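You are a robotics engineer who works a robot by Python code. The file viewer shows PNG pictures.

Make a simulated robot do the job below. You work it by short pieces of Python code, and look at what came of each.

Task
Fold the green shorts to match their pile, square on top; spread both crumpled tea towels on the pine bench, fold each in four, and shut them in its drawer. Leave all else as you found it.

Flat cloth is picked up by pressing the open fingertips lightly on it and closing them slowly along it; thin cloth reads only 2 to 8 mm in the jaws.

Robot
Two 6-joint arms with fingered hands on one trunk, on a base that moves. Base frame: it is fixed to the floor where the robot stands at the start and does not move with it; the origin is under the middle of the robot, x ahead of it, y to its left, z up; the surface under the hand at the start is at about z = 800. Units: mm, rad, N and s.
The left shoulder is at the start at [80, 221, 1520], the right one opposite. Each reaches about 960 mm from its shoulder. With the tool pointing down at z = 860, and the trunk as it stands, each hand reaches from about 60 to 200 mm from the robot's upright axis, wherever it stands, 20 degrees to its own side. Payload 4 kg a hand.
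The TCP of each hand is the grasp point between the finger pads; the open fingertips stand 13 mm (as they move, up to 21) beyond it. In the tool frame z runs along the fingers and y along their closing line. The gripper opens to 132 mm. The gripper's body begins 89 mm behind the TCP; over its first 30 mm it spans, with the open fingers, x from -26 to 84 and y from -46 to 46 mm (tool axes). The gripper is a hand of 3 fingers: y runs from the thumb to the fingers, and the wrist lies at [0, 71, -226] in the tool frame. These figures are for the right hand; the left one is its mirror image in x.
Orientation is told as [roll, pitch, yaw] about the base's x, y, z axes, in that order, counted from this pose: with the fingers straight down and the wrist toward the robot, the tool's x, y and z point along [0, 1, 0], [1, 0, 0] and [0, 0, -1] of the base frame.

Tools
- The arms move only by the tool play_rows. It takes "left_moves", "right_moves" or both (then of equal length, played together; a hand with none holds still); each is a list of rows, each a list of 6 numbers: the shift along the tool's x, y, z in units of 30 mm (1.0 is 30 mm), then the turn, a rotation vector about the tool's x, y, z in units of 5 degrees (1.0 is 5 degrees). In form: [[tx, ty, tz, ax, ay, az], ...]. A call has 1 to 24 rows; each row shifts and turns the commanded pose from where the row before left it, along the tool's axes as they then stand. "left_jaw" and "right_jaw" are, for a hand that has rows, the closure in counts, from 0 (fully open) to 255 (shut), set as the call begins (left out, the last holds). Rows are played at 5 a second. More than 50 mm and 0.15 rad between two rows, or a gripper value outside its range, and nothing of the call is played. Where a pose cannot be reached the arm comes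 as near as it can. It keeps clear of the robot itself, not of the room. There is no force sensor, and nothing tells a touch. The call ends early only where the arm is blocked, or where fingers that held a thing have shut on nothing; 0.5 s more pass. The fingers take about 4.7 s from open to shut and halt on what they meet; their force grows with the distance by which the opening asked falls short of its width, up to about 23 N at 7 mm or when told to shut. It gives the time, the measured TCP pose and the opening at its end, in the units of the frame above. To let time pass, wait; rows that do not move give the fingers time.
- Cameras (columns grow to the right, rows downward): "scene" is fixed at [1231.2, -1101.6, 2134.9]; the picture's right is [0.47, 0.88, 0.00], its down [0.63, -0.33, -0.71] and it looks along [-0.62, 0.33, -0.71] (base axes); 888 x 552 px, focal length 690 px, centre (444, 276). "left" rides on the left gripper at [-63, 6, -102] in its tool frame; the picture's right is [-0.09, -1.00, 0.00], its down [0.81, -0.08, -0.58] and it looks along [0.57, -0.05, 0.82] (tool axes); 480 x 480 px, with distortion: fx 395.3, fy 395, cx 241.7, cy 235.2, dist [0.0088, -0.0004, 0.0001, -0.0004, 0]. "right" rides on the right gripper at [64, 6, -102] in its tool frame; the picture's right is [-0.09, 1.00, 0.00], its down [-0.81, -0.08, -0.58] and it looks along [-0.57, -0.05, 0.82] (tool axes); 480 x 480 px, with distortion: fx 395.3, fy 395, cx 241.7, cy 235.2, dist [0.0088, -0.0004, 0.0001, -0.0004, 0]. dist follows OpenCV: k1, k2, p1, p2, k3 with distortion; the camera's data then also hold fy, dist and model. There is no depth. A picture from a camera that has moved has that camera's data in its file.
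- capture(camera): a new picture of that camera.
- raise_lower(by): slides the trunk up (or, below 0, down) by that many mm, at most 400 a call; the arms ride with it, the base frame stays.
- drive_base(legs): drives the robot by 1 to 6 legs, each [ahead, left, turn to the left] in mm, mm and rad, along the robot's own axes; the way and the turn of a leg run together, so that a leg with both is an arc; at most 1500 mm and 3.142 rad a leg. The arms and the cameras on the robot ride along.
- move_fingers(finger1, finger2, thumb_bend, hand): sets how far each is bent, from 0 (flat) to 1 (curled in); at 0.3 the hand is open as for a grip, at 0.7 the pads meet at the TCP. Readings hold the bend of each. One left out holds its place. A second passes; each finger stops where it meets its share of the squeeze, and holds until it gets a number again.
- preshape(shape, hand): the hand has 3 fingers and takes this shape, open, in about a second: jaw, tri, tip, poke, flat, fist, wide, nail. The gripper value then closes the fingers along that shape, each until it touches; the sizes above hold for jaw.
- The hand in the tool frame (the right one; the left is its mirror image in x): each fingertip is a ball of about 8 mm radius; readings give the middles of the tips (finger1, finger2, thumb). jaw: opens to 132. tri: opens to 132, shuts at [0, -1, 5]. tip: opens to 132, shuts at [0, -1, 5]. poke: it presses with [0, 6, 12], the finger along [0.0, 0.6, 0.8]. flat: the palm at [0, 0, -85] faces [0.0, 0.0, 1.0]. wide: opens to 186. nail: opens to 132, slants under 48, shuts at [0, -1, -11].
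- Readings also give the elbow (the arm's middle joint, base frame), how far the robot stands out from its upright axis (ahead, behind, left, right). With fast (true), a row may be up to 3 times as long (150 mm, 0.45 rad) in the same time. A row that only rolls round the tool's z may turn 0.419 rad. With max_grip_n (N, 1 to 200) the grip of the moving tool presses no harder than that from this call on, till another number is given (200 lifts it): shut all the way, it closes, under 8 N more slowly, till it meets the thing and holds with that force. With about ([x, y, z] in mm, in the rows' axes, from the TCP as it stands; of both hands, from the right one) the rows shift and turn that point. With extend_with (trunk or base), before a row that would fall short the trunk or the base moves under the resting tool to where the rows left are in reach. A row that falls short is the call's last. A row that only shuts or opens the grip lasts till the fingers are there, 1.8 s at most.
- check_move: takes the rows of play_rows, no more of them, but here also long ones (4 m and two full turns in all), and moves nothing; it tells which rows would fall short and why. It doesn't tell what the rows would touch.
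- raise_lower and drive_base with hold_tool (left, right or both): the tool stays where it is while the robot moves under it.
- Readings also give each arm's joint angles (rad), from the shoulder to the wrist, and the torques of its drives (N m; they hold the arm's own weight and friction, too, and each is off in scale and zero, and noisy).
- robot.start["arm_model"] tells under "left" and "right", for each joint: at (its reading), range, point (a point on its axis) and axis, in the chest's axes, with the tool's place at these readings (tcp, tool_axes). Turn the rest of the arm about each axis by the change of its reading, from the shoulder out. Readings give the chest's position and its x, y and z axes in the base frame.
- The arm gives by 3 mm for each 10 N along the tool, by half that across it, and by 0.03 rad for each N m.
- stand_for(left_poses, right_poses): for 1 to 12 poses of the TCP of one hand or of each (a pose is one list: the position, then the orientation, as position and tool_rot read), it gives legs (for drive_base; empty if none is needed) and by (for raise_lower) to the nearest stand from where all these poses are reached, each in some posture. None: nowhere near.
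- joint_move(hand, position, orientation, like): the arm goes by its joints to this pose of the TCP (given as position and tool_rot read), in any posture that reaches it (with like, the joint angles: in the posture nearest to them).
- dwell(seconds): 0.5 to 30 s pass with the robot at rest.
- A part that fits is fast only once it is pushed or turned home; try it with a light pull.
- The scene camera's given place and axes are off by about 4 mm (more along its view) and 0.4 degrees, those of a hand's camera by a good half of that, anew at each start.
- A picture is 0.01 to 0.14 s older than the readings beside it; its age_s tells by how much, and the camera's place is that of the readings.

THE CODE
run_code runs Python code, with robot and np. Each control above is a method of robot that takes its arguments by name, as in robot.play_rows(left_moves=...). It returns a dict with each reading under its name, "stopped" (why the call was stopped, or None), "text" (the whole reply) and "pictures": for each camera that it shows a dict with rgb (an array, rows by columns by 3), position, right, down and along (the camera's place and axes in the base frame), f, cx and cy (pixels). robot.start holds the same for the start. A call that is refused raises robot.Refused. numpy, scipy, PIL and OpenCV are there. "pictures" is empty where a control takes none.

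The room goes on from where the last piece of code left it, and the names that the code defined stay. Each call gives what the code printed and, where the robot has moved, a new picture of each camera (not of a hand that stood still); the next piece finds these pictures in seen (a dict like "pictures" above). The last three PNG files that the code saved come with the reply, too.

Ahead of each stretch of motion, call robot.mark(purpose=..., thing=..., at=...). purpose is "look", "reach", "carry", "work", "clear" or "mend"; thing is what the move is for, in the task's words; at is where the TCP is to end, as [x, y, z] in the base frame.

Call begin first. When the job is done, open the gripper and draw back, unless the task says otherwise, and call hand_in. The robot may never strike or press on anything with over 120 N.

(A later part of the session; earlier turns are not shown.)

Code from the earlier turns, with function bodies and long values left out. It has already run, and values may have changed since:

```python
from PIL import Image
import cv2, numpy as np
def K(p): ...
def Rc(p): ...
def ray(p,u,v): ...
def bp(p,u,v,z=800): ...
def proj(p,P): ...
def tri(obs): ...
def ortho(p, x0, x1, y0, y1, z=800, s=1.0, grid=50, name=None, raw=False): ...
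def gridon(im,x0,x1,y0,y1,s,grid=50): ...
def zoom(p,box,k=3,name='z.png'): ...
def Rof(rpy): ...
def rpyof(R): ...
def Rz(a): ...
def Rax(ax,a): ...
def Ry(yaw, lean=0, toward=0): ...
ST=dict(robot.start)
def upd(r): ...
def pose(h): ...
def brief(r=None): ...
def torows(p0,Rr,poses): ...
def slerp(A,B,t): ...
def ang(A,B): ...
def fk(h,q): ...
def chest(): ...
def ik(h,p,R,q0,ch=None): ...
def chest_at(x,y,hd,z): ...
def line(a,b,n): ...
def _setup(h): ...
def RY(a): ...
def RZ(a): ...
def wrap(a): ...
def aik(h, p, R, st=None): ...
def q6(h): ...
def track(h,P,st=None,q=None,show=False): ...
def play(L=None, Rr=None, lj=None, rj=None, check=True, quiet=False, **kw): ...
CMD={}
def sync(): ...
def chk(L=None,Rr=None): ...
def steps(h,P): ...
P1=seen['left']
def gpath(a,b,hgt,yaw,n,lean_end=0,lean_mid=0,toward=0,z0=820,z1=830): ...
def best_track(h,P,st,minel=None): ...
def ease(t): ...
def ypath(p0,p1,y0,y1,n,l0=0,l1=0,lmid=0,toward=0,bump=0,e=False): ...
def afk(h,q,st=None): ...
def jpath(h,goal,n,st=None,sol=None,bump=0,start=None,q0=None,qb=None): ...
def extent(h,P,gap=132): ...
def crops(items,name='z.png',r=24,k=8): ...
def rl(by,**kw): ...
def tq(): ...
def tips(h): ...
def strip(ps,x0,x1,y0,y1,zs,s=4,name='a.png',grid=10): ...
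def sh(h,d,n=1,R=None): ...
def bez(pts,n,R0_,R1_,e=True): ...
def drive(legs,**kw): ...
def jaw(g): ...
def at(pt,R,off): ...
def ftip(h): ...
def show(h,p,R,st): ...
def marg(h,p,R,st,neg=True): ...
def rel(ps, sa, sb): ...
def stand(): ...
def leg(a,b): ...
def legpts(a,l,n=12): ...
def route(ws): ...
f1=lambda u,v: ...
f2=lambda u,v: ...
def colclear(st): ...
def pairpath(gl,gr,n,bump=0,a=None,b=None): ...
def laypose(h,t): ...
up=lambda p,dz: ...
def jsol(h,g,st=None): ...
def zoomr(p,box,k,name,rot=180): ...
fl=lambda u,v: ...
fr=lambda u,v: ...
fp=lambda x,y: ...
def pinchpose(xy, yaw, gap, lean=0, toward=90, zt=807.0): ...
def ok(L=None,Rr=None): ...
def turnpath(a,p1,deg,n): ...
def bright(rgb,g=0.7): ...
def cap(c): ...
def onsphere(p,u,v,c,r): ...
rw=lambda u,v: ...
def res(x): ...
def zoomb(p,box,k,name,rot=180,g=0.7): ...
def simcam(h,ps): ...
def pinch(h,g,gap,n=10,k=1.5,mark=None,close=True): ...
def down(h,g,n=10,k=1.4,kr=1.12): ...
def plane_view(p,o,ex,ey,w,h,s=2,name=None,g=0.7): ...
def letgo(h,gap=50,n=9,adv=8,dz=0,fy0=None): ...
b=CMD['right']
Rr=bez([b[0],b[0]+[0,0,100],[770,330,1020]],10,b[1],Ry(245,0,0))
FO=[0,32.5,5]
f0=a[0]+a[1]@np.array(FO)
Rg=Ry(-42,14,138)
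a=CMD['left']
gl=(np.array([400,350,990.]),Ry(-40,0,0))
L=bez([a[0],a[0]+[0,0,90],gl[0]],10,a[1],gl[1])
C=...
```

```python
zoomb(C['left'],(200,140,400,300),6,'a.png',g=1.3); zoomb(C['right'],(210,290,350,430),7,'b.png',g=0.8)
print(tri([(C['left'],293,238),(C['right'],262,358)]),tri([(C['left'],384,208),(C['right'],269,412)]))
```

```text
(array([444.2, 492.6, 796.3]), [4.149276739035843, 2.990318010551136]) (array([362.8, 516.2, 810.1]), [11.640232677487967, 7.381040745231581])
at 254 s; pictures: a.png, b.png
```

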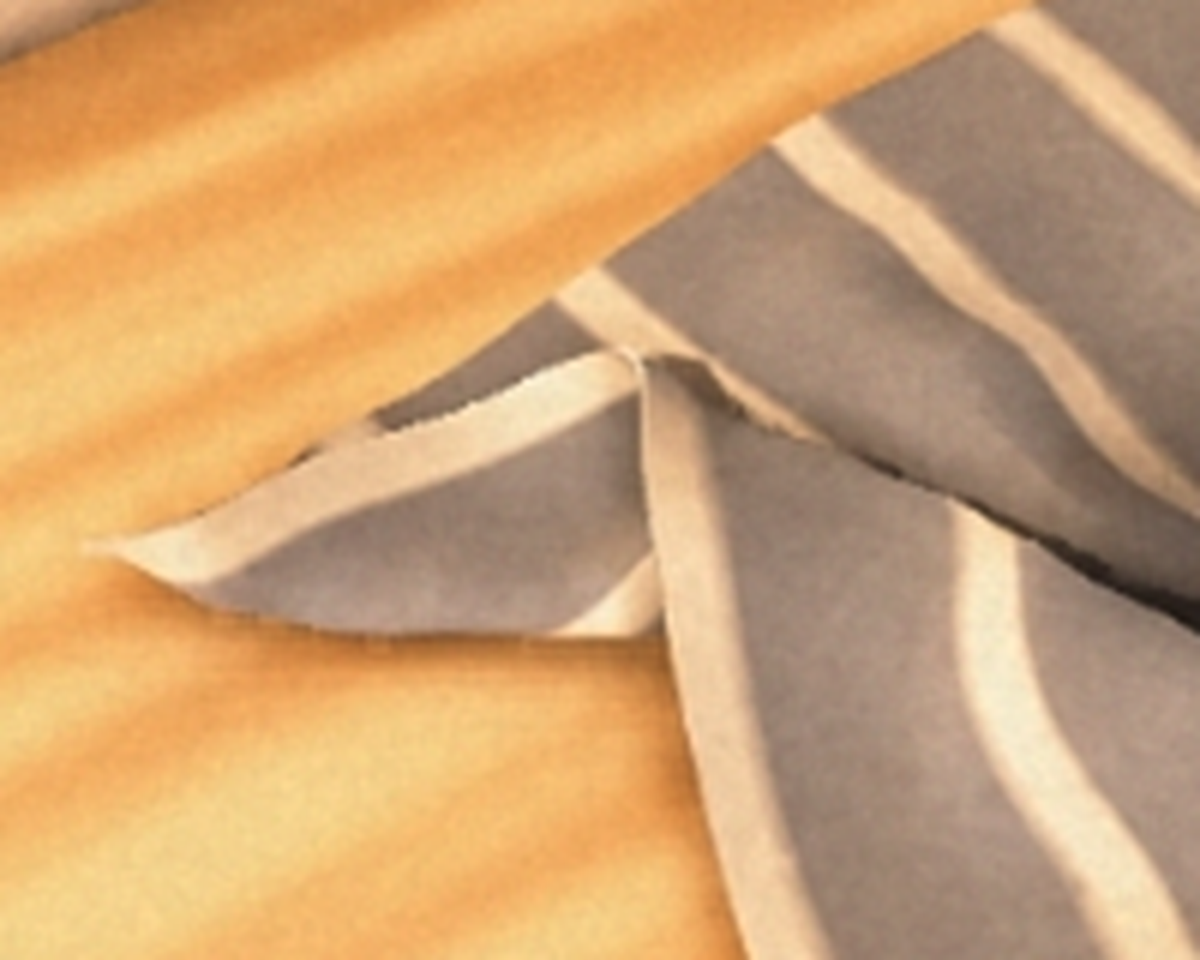

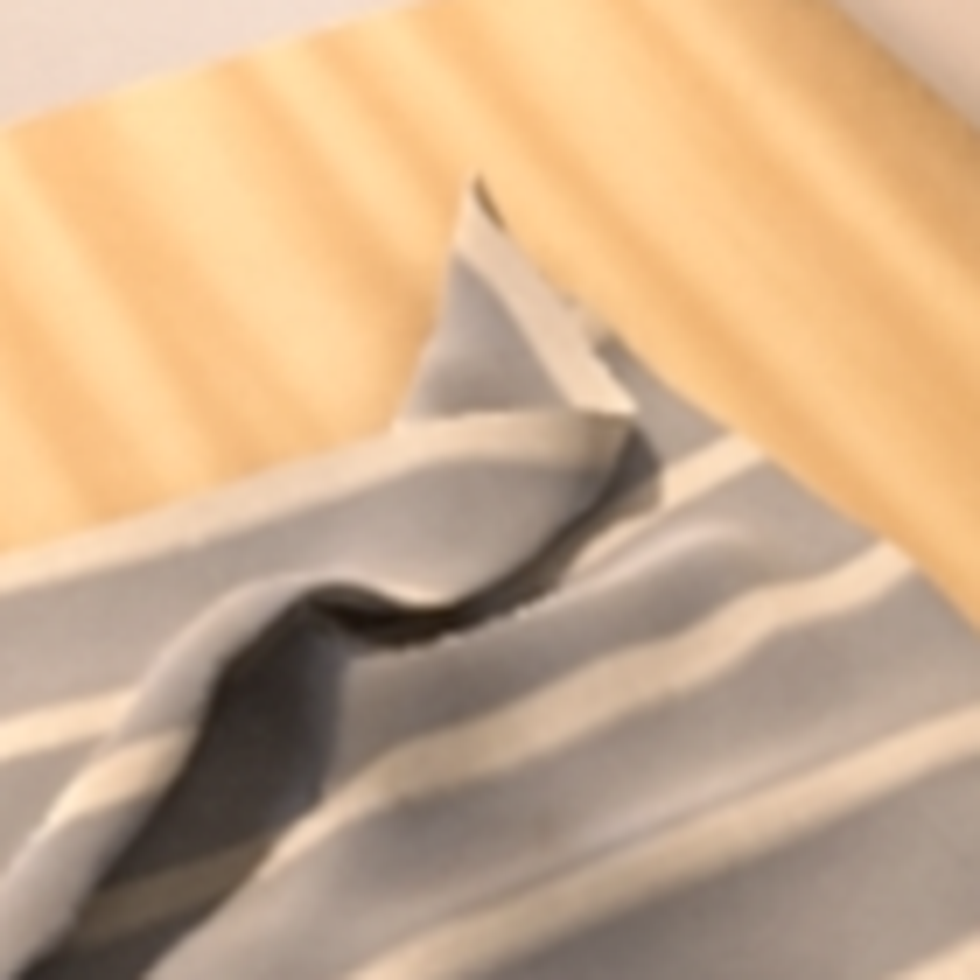

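```python
def touchpose(xy,R,gap,zt=808.0):
    u=gap/2+7.5; W=np.array([[12,u,5],[-12,u,5],[0,-u-1,4.3]])@R.T; low=W[W[:,2]<W[:,2].min()+2.0]
    c=low.mean(0); return np.array([xy[0]-c[0],xy[1]-c[1],zt-W[:,2].min()]),R
sync()
gl=touchpose((412,235),Ry(-40),12,808.5); gr=touchpose((570,488),Ry(235,22,110),20,808)
L=down('left',gl,18,1.6);Rr=down('right',gr,18,1.4); print(track('left',L),track('right',Rr))
if ok(L,Rr):
    robot.mark(purpose='work',thing='striped tea towel',at=gl[0].tolist())
    play(L,Rr,lj=jaw(12),rj=jaw(20))
    L=sh('left',[-36,-66,0],9)
    if ok(L): play(L)
    C={'left':cap('left'),'right':cap('right'),'scene':cap('scene')}
    Image.fromarray(np.hstack([ortho(C[k],300,780,-30,570,803,1.1) for k in C])).save('a.png')
```

```text
(np.float64(0.23650263010697192), np.float64(0.04537829801553184), array([-0.3,  0. ,  1.8, -0.6, -1.5, -2. ])) (np.float64(0.23862303728348025), np.float64(0.12792313290713042), array([-0.4,  0.7,  0.7, -0.9, -0.8, -1.6]))
left [408.7 237.5 815.9] [  0.1   0.  -39.9] gap 11.6 q [-0.29, -0.0, 0.0, 1.79, -0.64, -1.49, -2.02]
right [571.3 506.4 821.3] [ -17.9   12.6 -126.9] gap 20.5 q [-0.41, 0.67, 0.0, 0.74, -0.88, -0.83, -1.58]
base [576.2, -253.3, 1.577] chest [574.6, -251.0, 1379.1] t 258.3
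left err [-0.1 -0.2  2.4] ang 0.003
right err [-0.   0.3  1.2] ang 0.008
left [372.5 172.4 815.6] [  0.2   0.2 -39.9] gap 14.0 q [-0.24, -0.2, 0.0, 1.99, -0.62, -1.46, -2.06]
right [571.8 506.7 821.8] [ -17.9   12.5 -126.9] gap 20.0 q [-0.41, 0.67, 0.0, 0.74, -0.88, -0.83, -1.58]
base [576.3, -253.3, 1.577] chest [574.9, -251.4, 1379.0] t 260.8
left err [-0.3  0.7  2.1] ang 0.006
at 261 s; pictures: scene, right, left, a.png
```

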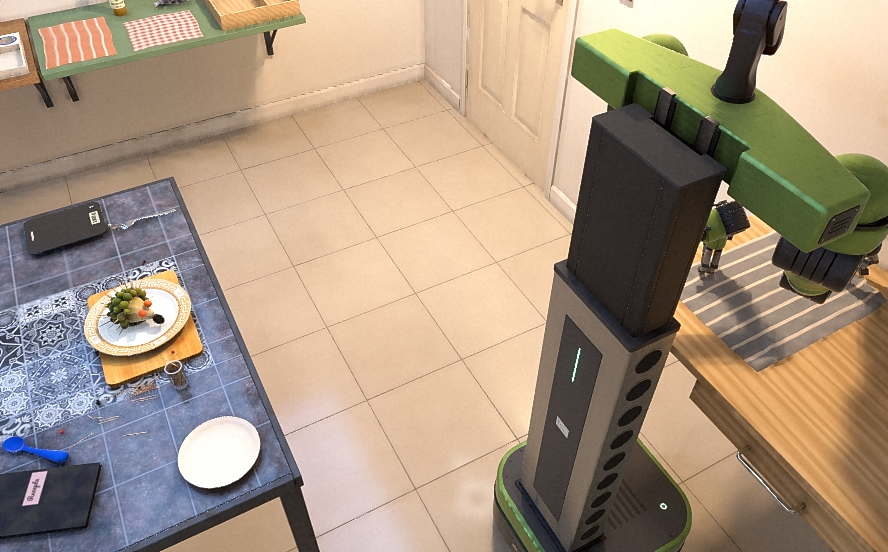

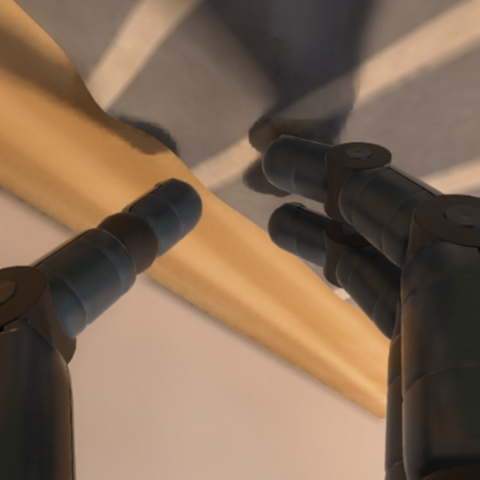

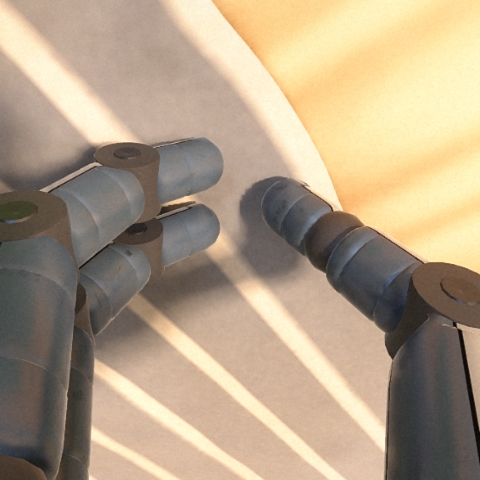

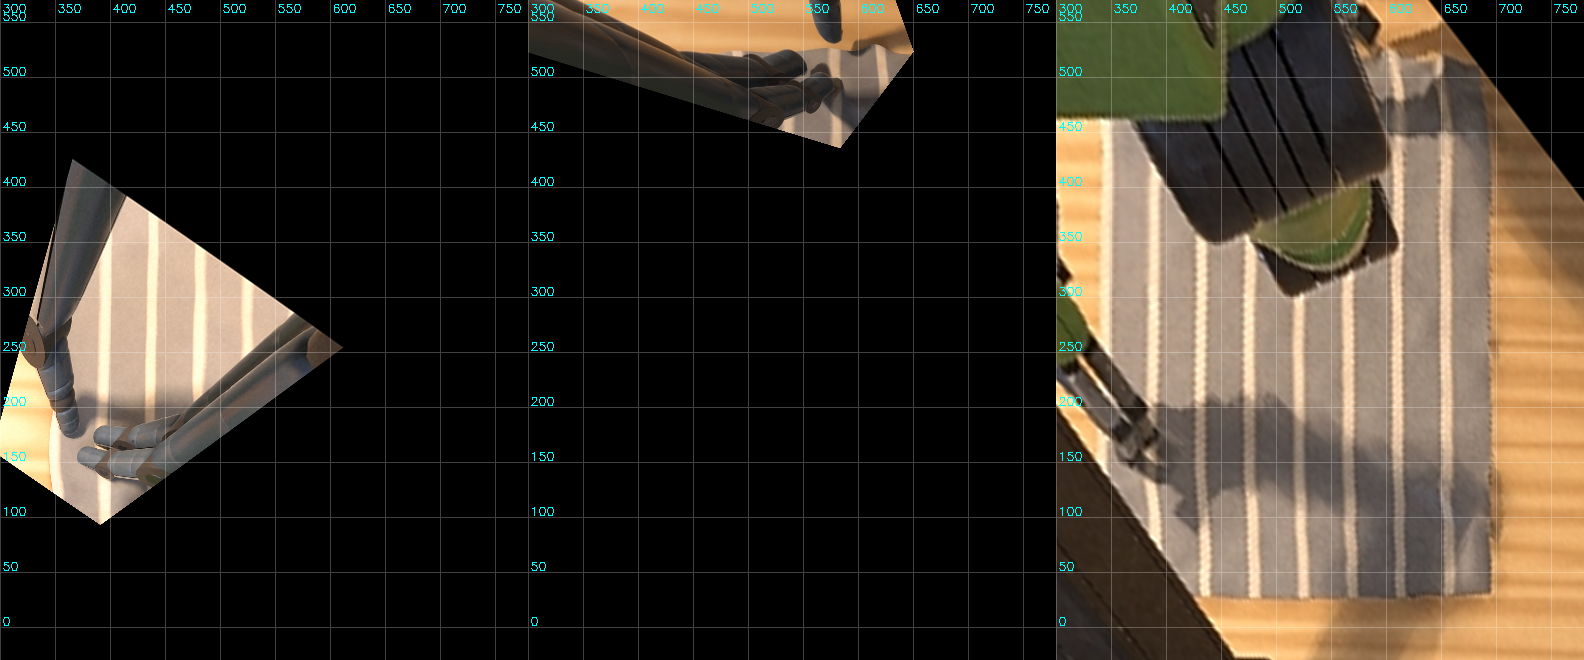

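```python
a=CMD['left'];b=CMD['right']
gl=(np.array([380,230,1060.]),Ry(-55,0,0)); gr=(np.array([740,260,1060.]),Ry(240,0,0))
L=bez([a[0],a[0]+[0,0,100],gl[0]],14,a[1],gl[1]); Rr=bez([b[0],b[0]+[0,-10,120],gr[0]],14,b[1],gr[1]); print(track('left',L),track('right',Rr))
if not ok(L,Rr):
    gl=(np.array([380,260,1030.]),Ry(-60,4,90)); gr=(np.array([740,260,1030.]),Ry(242,4,90))
    L=bez([a[0],a[0]+[0,0,100],gl[0]],14,a[1],gl[1]); Rr=bez([b[0],b[0]+[0,-10,120],gr[0]],14,b[1],gr[1])
if ok(L,Rr):
    robot.mark(purpose='clear',thing='striped tea towel',at=gl[0].tolist())
    play(L,Rr,lj=jaw(110),rj=jaw(110))
    TW1={'left':cap('left'),'right':cap('right'),'scene':cap('scene')}
    Image.fromarray(np.hstack([ortho(TW1[k],300,780,-30,570,803,1.1) for k in TW1])).save('a.png')
```

```text
(np.float64(0.04616812104815238), np.float64(0.054978399546245615), array([-0.2,  0.2,  2.3, -0.5, -2. , -2.7])) (np.float64(0.08979697859887059), np.float64(0.1478912727211319), array([-0.2,  0.3,  2.2, -0.5, -1.9, -2.7]))
left [ 379.8  230.4 1060.4] [  0.2  -0.2 -55.2] gap 109.9 q [-0.19, 0.24, 0.0, 2.31, -0.52, -1.97, -2.69]
right [ 739.7  260.  1060. ] [   0.2    0.4 -120. ] gap 111.0 q [-0.25, 0.3, 0.0, 2.21, -0.5, -1.92, -2.69]
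base [576.3, -253.3, 1.577] chest [575.1, -250.3, 1379.0] t 264.3
left err [-0.2  0.4  0.4] ang 0.006
right err [-0.3  0.   0. ] ang 0.008
at 264 s; pictures: scene, right, left, a.png
```

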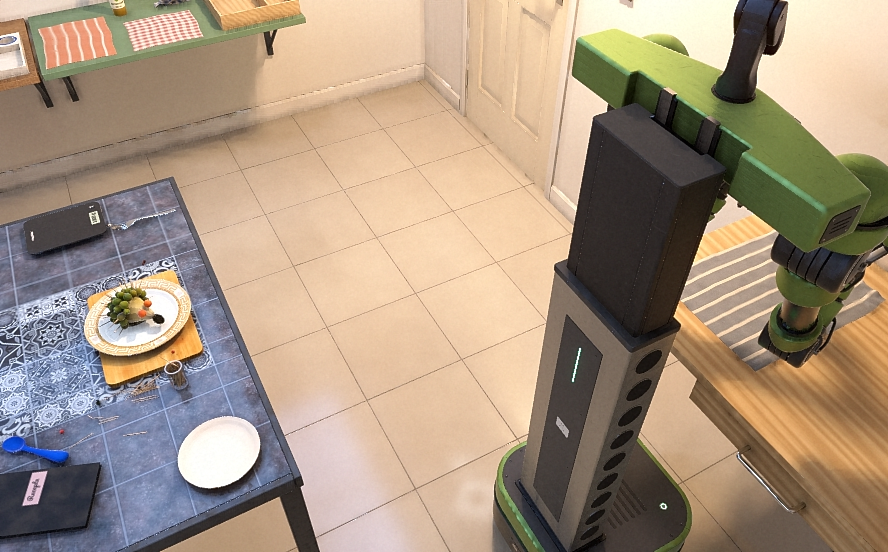

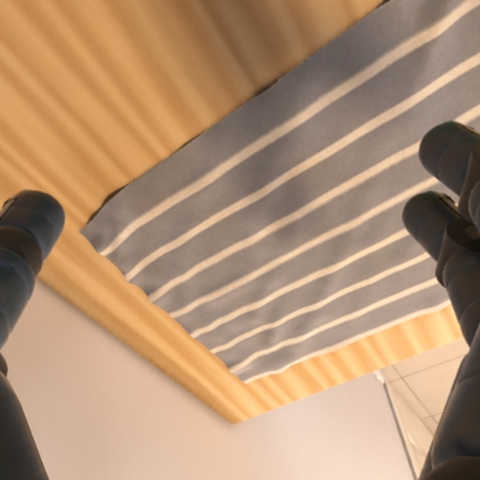

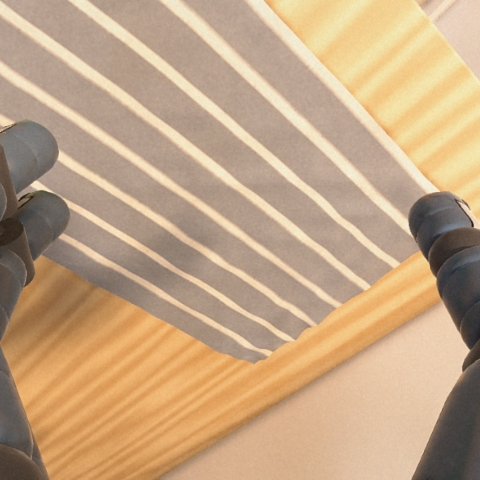

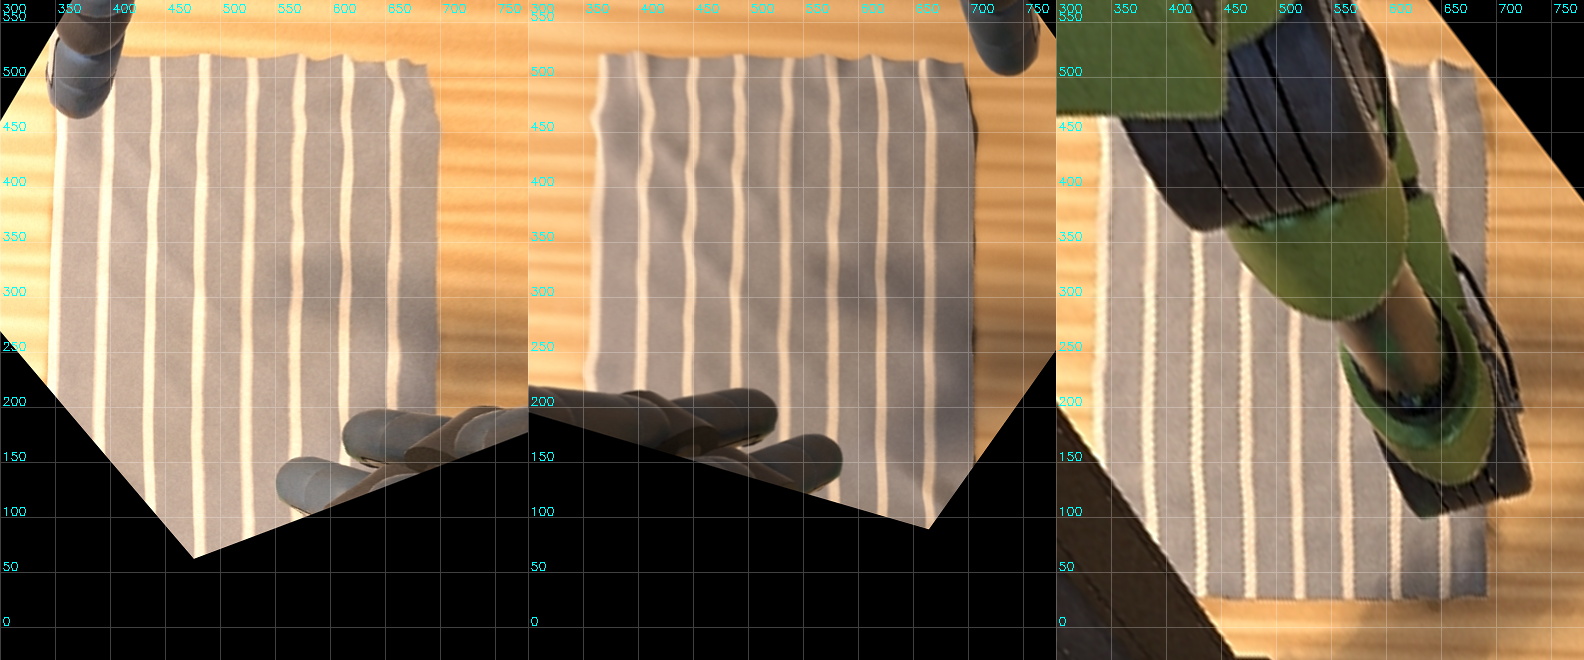

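```python
S2=(1030,-272,27)
legs=route([S2]); st=stand()
pts=legpts(st[:3],legs[0]); 
for h in('left','right'): print(h,np.array([rel(CMD[h],st,(*p,st[3]))[0][:2] for p in pts[1::2]]).round().tolist())
if min(colclear(p) for p in pts)>50:
    robot.mark(purpose='reach',thing='checked tea towel',at=[1390,130,1060]); drive(legs)
```

```text
[ 233.4 -418.4   -1.1] clear 49 ymin -272
left [[544.0, 290.0], [717.0, 319.0], [891.0, 316.0], [1063.0, 281.0], [1225.0, 215.0], [1372.0, 121.0]]
right [[904.0, 254.0], [1063.0, 218.0], [1214.0, 153.0], [1350.0, 62.0], [1468.0, -52.0], [1562.0, -186.0]]
at 264 s; pictures: none, as the robot has not moved
```

```python
S2=(1040,-288,29)
legs=route([S2])
robot.mark(purpose='reach',thing='checked tea towel',at=[1390,130,1060]); drive(legs)
K1=dict(left=cap('left'),right=cap('right'))
Image.fromarray(bright(np.hstack([ortho(K1[k],1280,1660,-100,260,815,2.0) for k in K1]),0.8)).save('a.png')
```

```text
[ 216.2 -438.6   -1.1] clear 66 ymin -288
left [1366.2  118.4 1060.2] [  -0.1    0.  -115.8] gap 109.9 q [-0.19, 0.24, 0.0, 2.31, -0.52, -1.96, -2.7]
right [1568.3 -180.6 1060.1] [  0.3   0.2 179.3] gap 111.0 q [-0.25, 0.3, 0.0, 2.21, -0.5, -1.92, -2.69]
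base [1043.0, -289.0, 0.51] chest [1043.0, -287.7, 1379.0] t 268.1
at 268 s; pictures: scene, right, left, a.png
```

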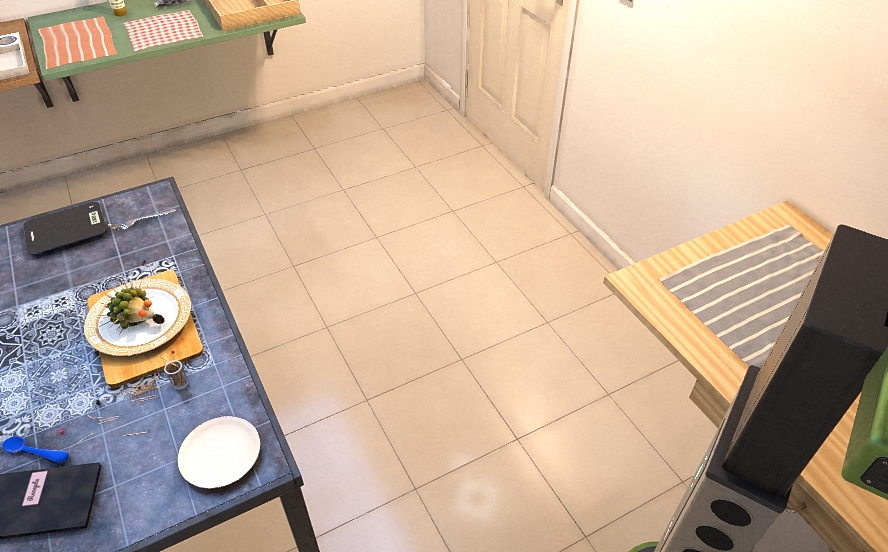

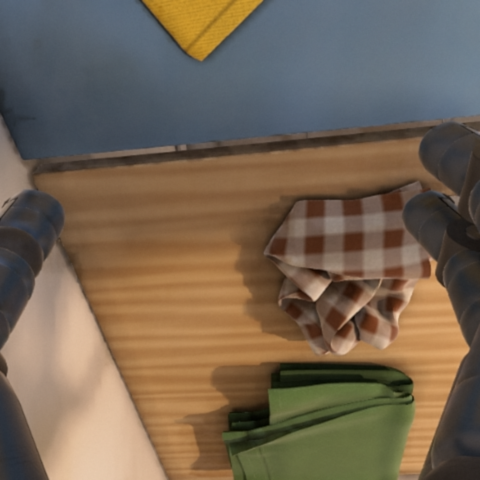

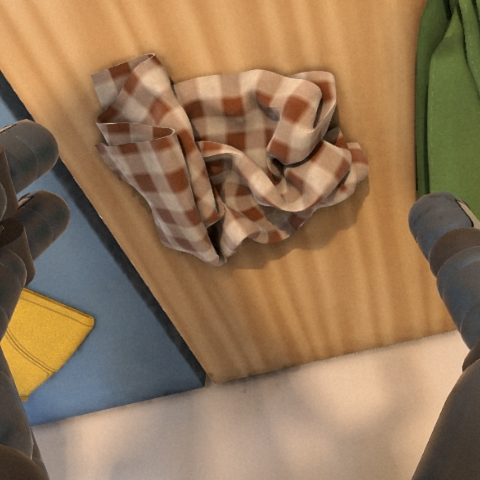

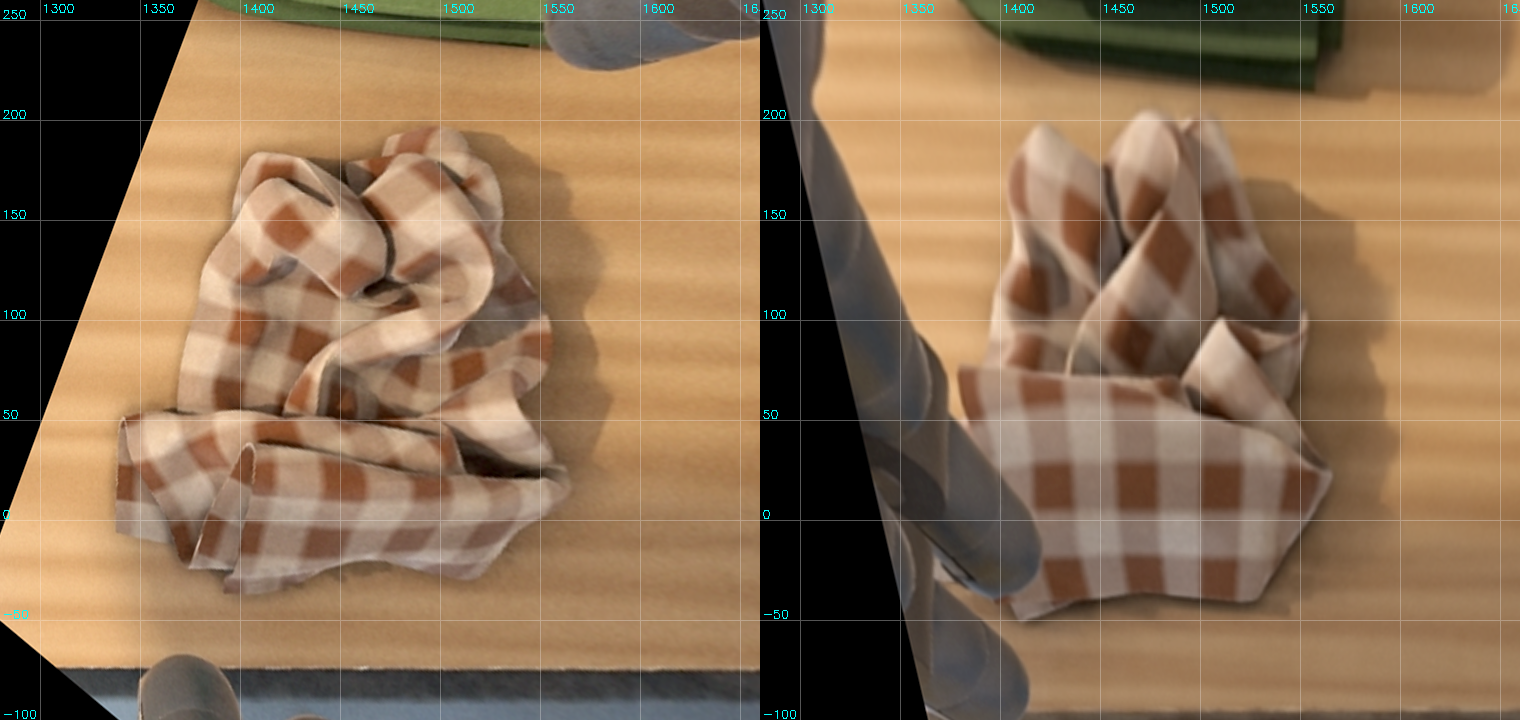

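```python
zoomb(K1['left'],(80,40,240,280),5,'a.png',rot=0,g=0.8); zoomb(K1['right'],(250,165,450,305),6,'b.png',rot=0,g=0.65); zoomb(P1,(78,252,200,335),9,'c.png',rot=180,g=0.85)
```

```text
at 268 s; pictures: a.png, b.png, c.png
```

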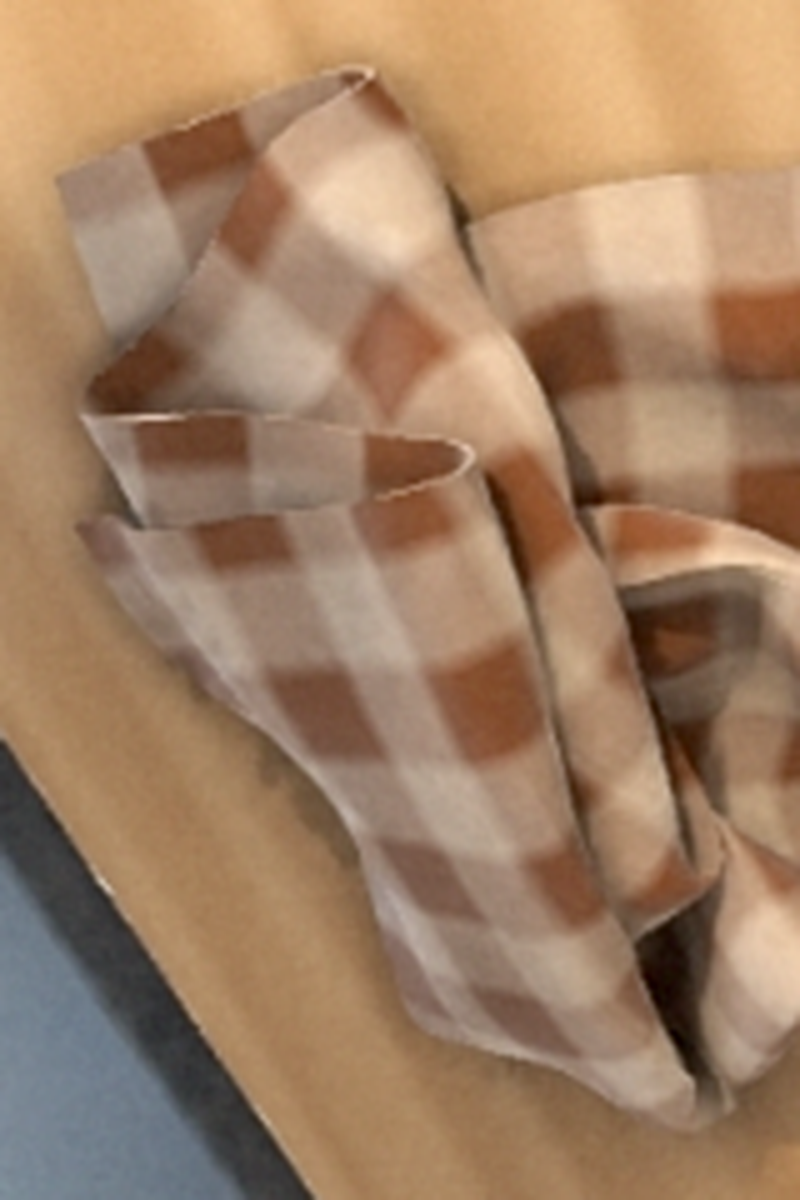

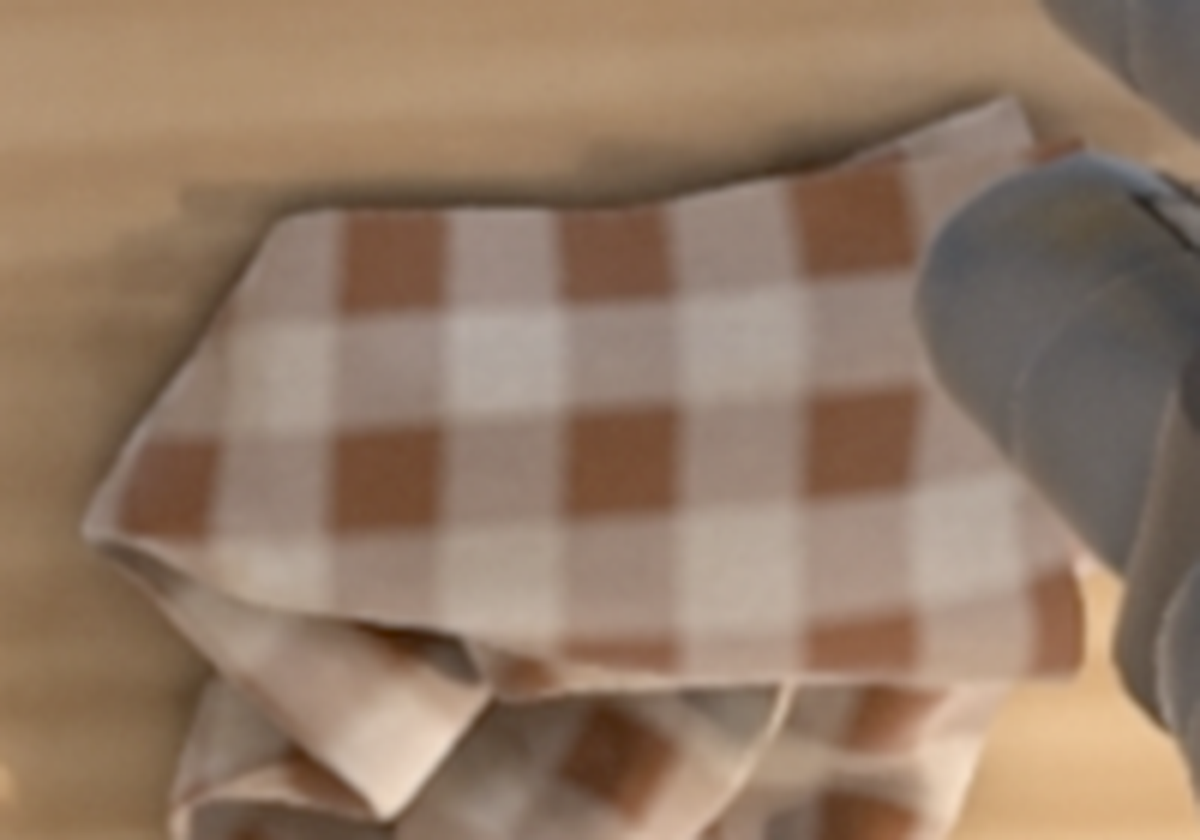

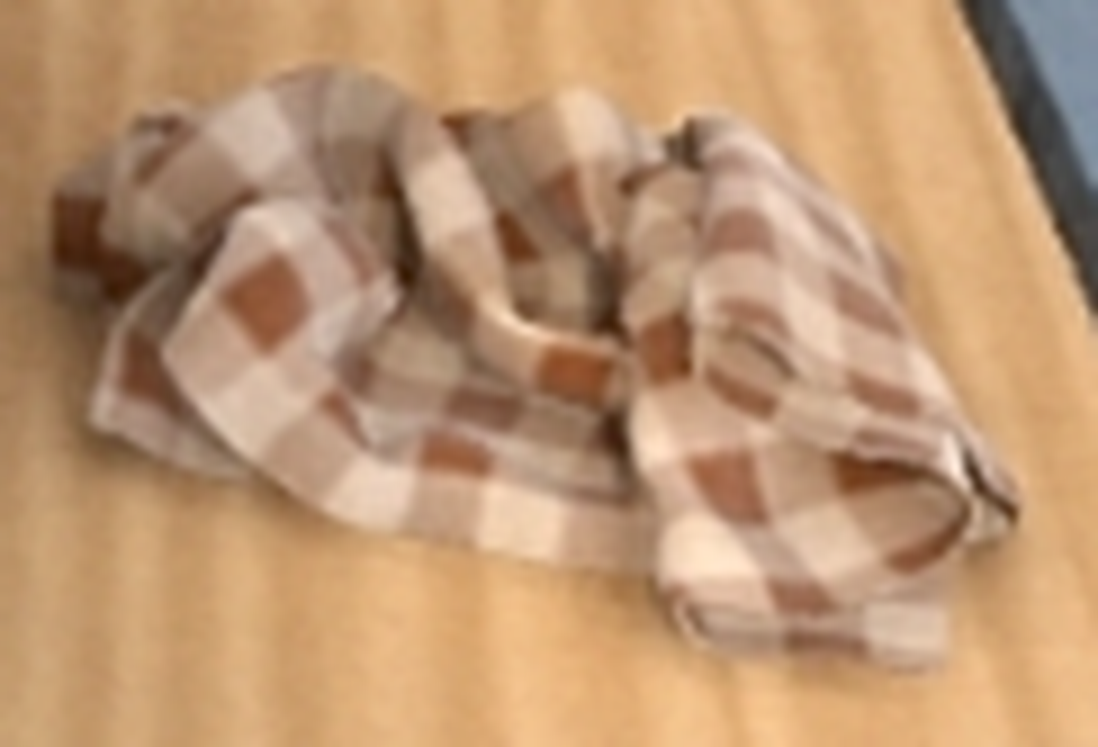

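```python
fk1=lambda u,v:(K1['left'],80+u/5-.5,40+v/5-.5); fp1=lambda u,v:(P1,78+(1098-u)/9-.5,252+(747-v)/9-.5)
print('A1',bp(*fk1(58,178),802),tri([fk1(58,178),fp1(945,668)]),'bend',tri([fk1(372,72),fp1(675,605)]),'2nd part edge',bp(*fk1(470,228),805))
g=pinchpose((1353,31),262,54)
print(g[0],show('left',*g,stand()))
robot.mark(purpose='reach',thing='checked tea towel',at=g[0].tolist())
pinch('left',g,54,16,1.5)
```

```text
A1 [1339.2  -10.8  802. ] (array([1339.2,  -11.7,  802. ]), [0.9423500577975373, 0.3919344148458012]) bend (array([1341.8,   50.8,  812.4]), [0.06518092496556246, 0.048507786239017026]) 2nd part edge [1370.9   53.1  805. ]
[1352.9   30.6  811.7] [([-0.5, -0.1, 1.9, -0.7, -1.6, -1.9], 0.39), ([-0.5, -0.1, 1.9, 2.5, 1.6, 1.3], 0.39)]
(np.float64(0.04038537923599561), np.float64(0.08283256624960877), array([-0.5, -0.1,  1.9, -0.7, -1.6, -1.9])) (np.float64(27.15560458085783), np.float64(0.021752734796305392))
touch err [ 0.8 -0.1  3.5]
left [1353.9   30.8  815. ] [  0.   -0.3 -98. ] gap 0.0 q [-0.46, -0.1, 0.0, 1.9, -0.68, -1.62, -1.86]
right [1568.6 -181.2 1060.3] [  0.3   0.2 179.3] gap 111.0 q [-0.25, 0.3, 0.0, 2.2, -0.5, -1.92, -2.69]
base [1042.9, -289.0, 0.51] chest [1042.2, -288.8, 1379.0] t 275.4
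left err [1.  0.2 3.8] ang 0.005
[[-12.1, 5.1, 4.9], [11.4, 8.5, 5.1], [0.1, -7.7, 4.0]]
at 275 s; pictures: scene, left
```

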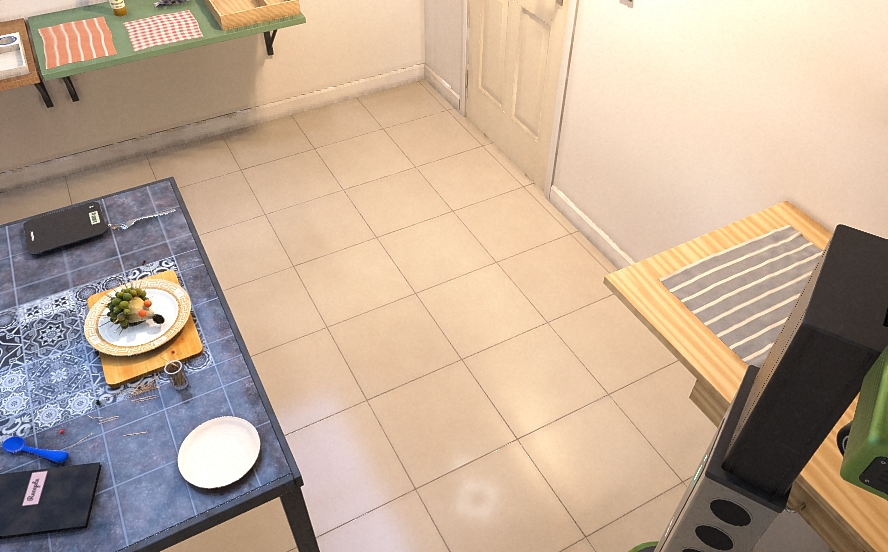

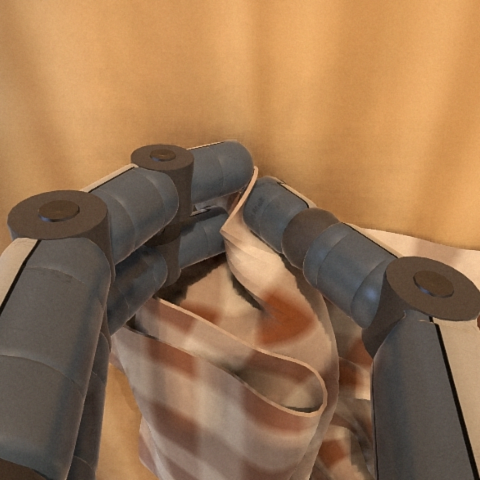

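```python
a=CMD['left'];b=CMD['right']
gl=(np.array([1500,90,1170.]),Ry(272,45,15)); gr=(np.array([1560,-250,910.]),Ry(172,48,96))
L=bez([a[0],a[0]+[40,10,180],gl[0]],22,a[1],gl[1]); Rr=bez([b[0],gr[0]],22,b[1],gr[1]); print(track('left',L),track('right',Rr),extent('right',Rr,110))
print(proj(simcam('right',up(gr,195)),[[1500,90,z] for z in(1365,1100,800)]))
if ok(L,Rr):
    robot.mark(purpose='carry',thing='checked tea towel',at=[1500,90,1365])
    play(L,Rr,quiet=True); rl(195); brief()
```

```text
(np.float64(0.24294717159964296), np.float64(0.040718145219087676), array([-0.4,  0.3,  2.3, -0.8, -1.7, -1.9])) (np.float64(0.10314946466951702), np.float64(0.052201435368818494), array([ 0.4, -0.2,  2.1,  0.5, -1.2, -2.6])) (array([1480., -413.,  889.]), array([1653., -161., 1282.]))
[[396.7 489.8]
 [326.4 246.2]
 [259.7  15.3]]
left [1500.    88.2 1364.1] [ 44.3   9.1 -84.3] gap 0.0 q [-0.41, 0.32, 0.0, 2.33, -0.82, -1.7, -1.87]
right [1561.  -249.9 1103. ] [-47.3 -10.3 176.4] gap 111.0 q [0.41, -0.23, 0.0, 2.1, 0.54, -1.15, -2.63]
base [1042.9, -289.0, 0.51] chest [1042.8, -288.9, 1573.6] t 284.2
at 284 s; pictures: scene, right, left
```

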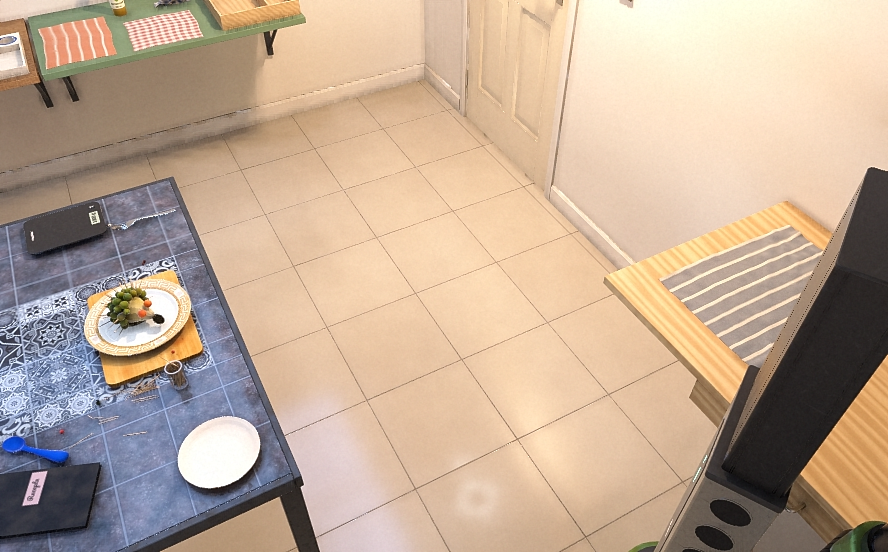

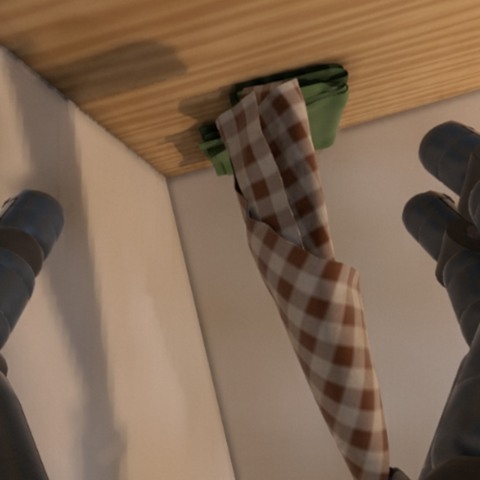

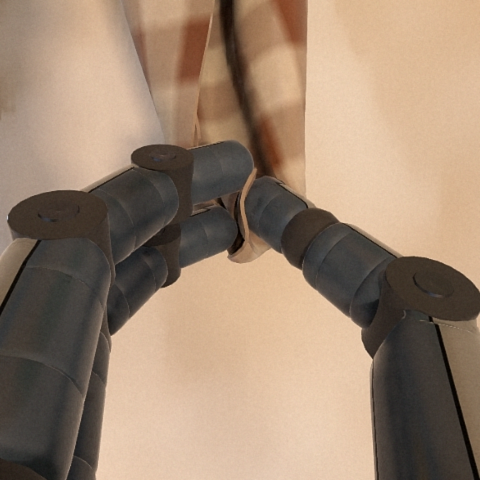

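```python
K2=cap('right'); zoomb(K2,(190,50,420,480),3,'a.png',g=0.6); zoomb(K2,(200,65,380,290),6,'b.png',g=0.6)
for uv in[(297,78),(216,121),(358,268)]:
    r_=ray(K2,*uv); o=np.array(K2['position']); t=(np.array([1500,90])-o[:2])@r_[:2]/(r_[:2]@r_[:2]); print(uv,o+r_*t)
```

```text
(297, 78) [1481.2   87.1  894.3]
(216, 121) [1588.1   82.9  919.2]
(358, 268) [1475.8   85.9 1130.7]
at 288 s; pictures: a.png, b.png
```

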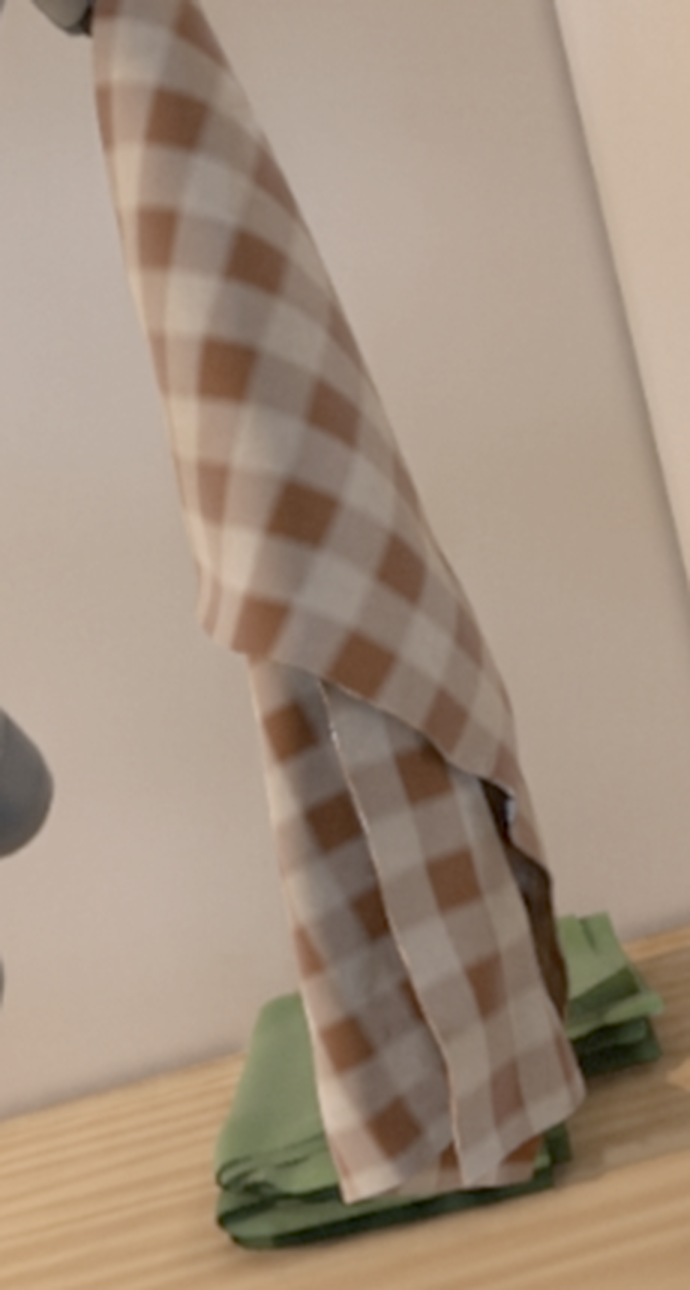

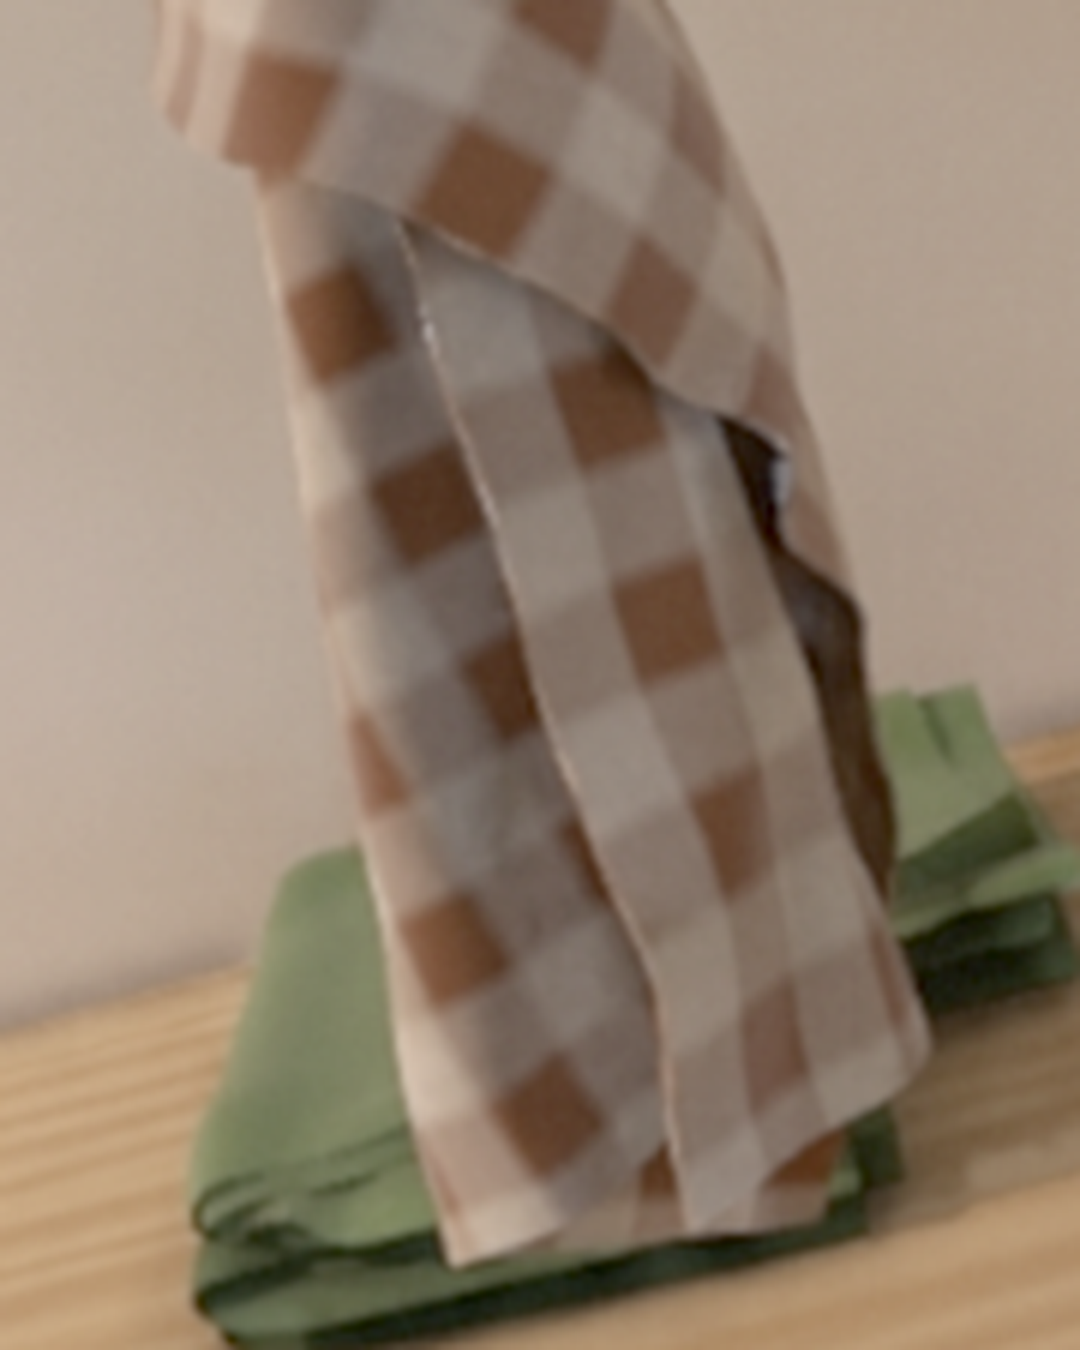

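```python
sync(); a=CMD['left'];b=CMD['right']; st=stand(); S3=(1005,-165,90,st[3]-140)
gl=rel(((800,290,1055),Ry(-30,18,90)),S3,st); gr=rel(((1225,190,1030),Ry(238,6,90)),S3,st)
print(gl[0],gr[0])
L=bez([a[0],gl[0]],14,a[1],gl[1]); Rr=bez([b[0],gr[0]],14,b[1],gr[1]); print(track('left',L),track('right',Rr),extent('right',Rr,110))
legs=route([S3[:3]]); pts=legpts(st[:3],legs[0])
for h,g in(('left',gl),('right',gr)): print(h,np.array([rel(g,st,(*p,st[3]))[0][:2] for p in pts[1::2]]).round().tolist())
if ok(L,Rr) and min(colclear(p) for p in pts)>50:
    robot.mark(purpose='carry',thing='checked tea towel',at=[800,290,1055])
    play(L,Rr,rj=jaw(90),quiet=True); rl(-140); drive(legs)
```

```text
[1336.4  111.2 1195. ] [1457.4 -308.3 1170. ]
(np.float64(0.14765834334720962), np.float64(0.04536897181531807), array([-0.3, -0.1,  2.4, -0.8, -1.7, -2.1])) (np.float64(-0.026378998381817897), np.float64(0.07911233929127215), array([-0.2, -0.4,  2.6, -0.5, -1.6, -2.5])) (array([1366., -412., 1085.]), array([1644., -224., 1388.]))
[94.8 98.2  1.1] clear 81 ymin -279
left [[1265.0, 179.0], [1183.0, 234.0], [1092.0, 273.0], [996.0, 296.0], [898.0, 302.0], [800.0, 290.0]]
right [[1458.0, -212.0], [1441.0, -118.0], [1409.0, -28.0], [1361.0, 55.0], [1299.0, 129.0], [1225.0, 190.0]]
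right hand would fall short: row 12, 13, 14 (row 12: joint 3 at its end (1 is at the shoulder); short by 9.0 mm and 0.052 rad; no clear posture reaches the last pose from here; it does with the base -71.0 mm ahead and 71.0 to the
at 289 s; pictures: scene
```

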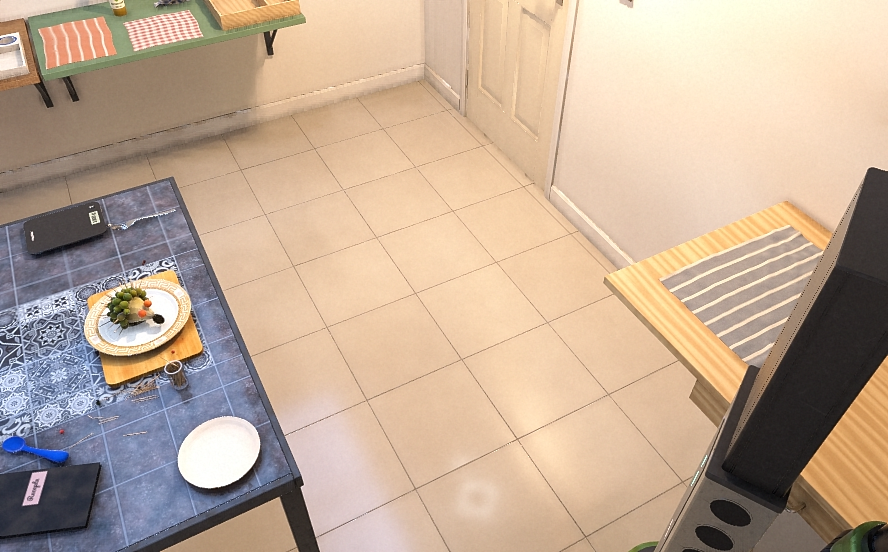

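```python
gr=rel(((1200,245,1005),Ry(245,4,90)),S3,st)
Rr=bez([b[0],gr[0]],14,b[1],gr[1]); print(track('right',Rr))
if ok(L,Rr):
    robot.mark(purpose='carry',thing='checked tea towel',at=[800,290,1055])
    play(L,Rr,rj=jaw(100),quiet=True); rl(-140); drive(legs)
    K3=dict(left=cap('left'),right=cap('right')); ortho(K3['right'],760,1260,100,500,803,2,name='a.png')
```

```text
(np.float64(0.15691498010679839), np.float64(0.07036683619369107), array([-0.2, -0.2,  2.4, -0.4, -1.5, -2.6]))
left [ 792.9  290.6 1056.1] [ 15.7   9.3 -27.9] gap 0.0 q [-0.28, -0.09, 0.0, 2.4, -0.77, -1.72, -2.07]
right [1194.7  249.  1005.7] [  -1.6    3.8 -114. ] gap 100.2 q [-0.22, -0.23, 0.0, 2.41, -0.41, -1.52, -2.61]
base [1003.5, -160.8, 1.581] chest [1003.9, -160.7, 1433.9] t 299.3
at 300 s; pictures: scene, right, left, a.png
```

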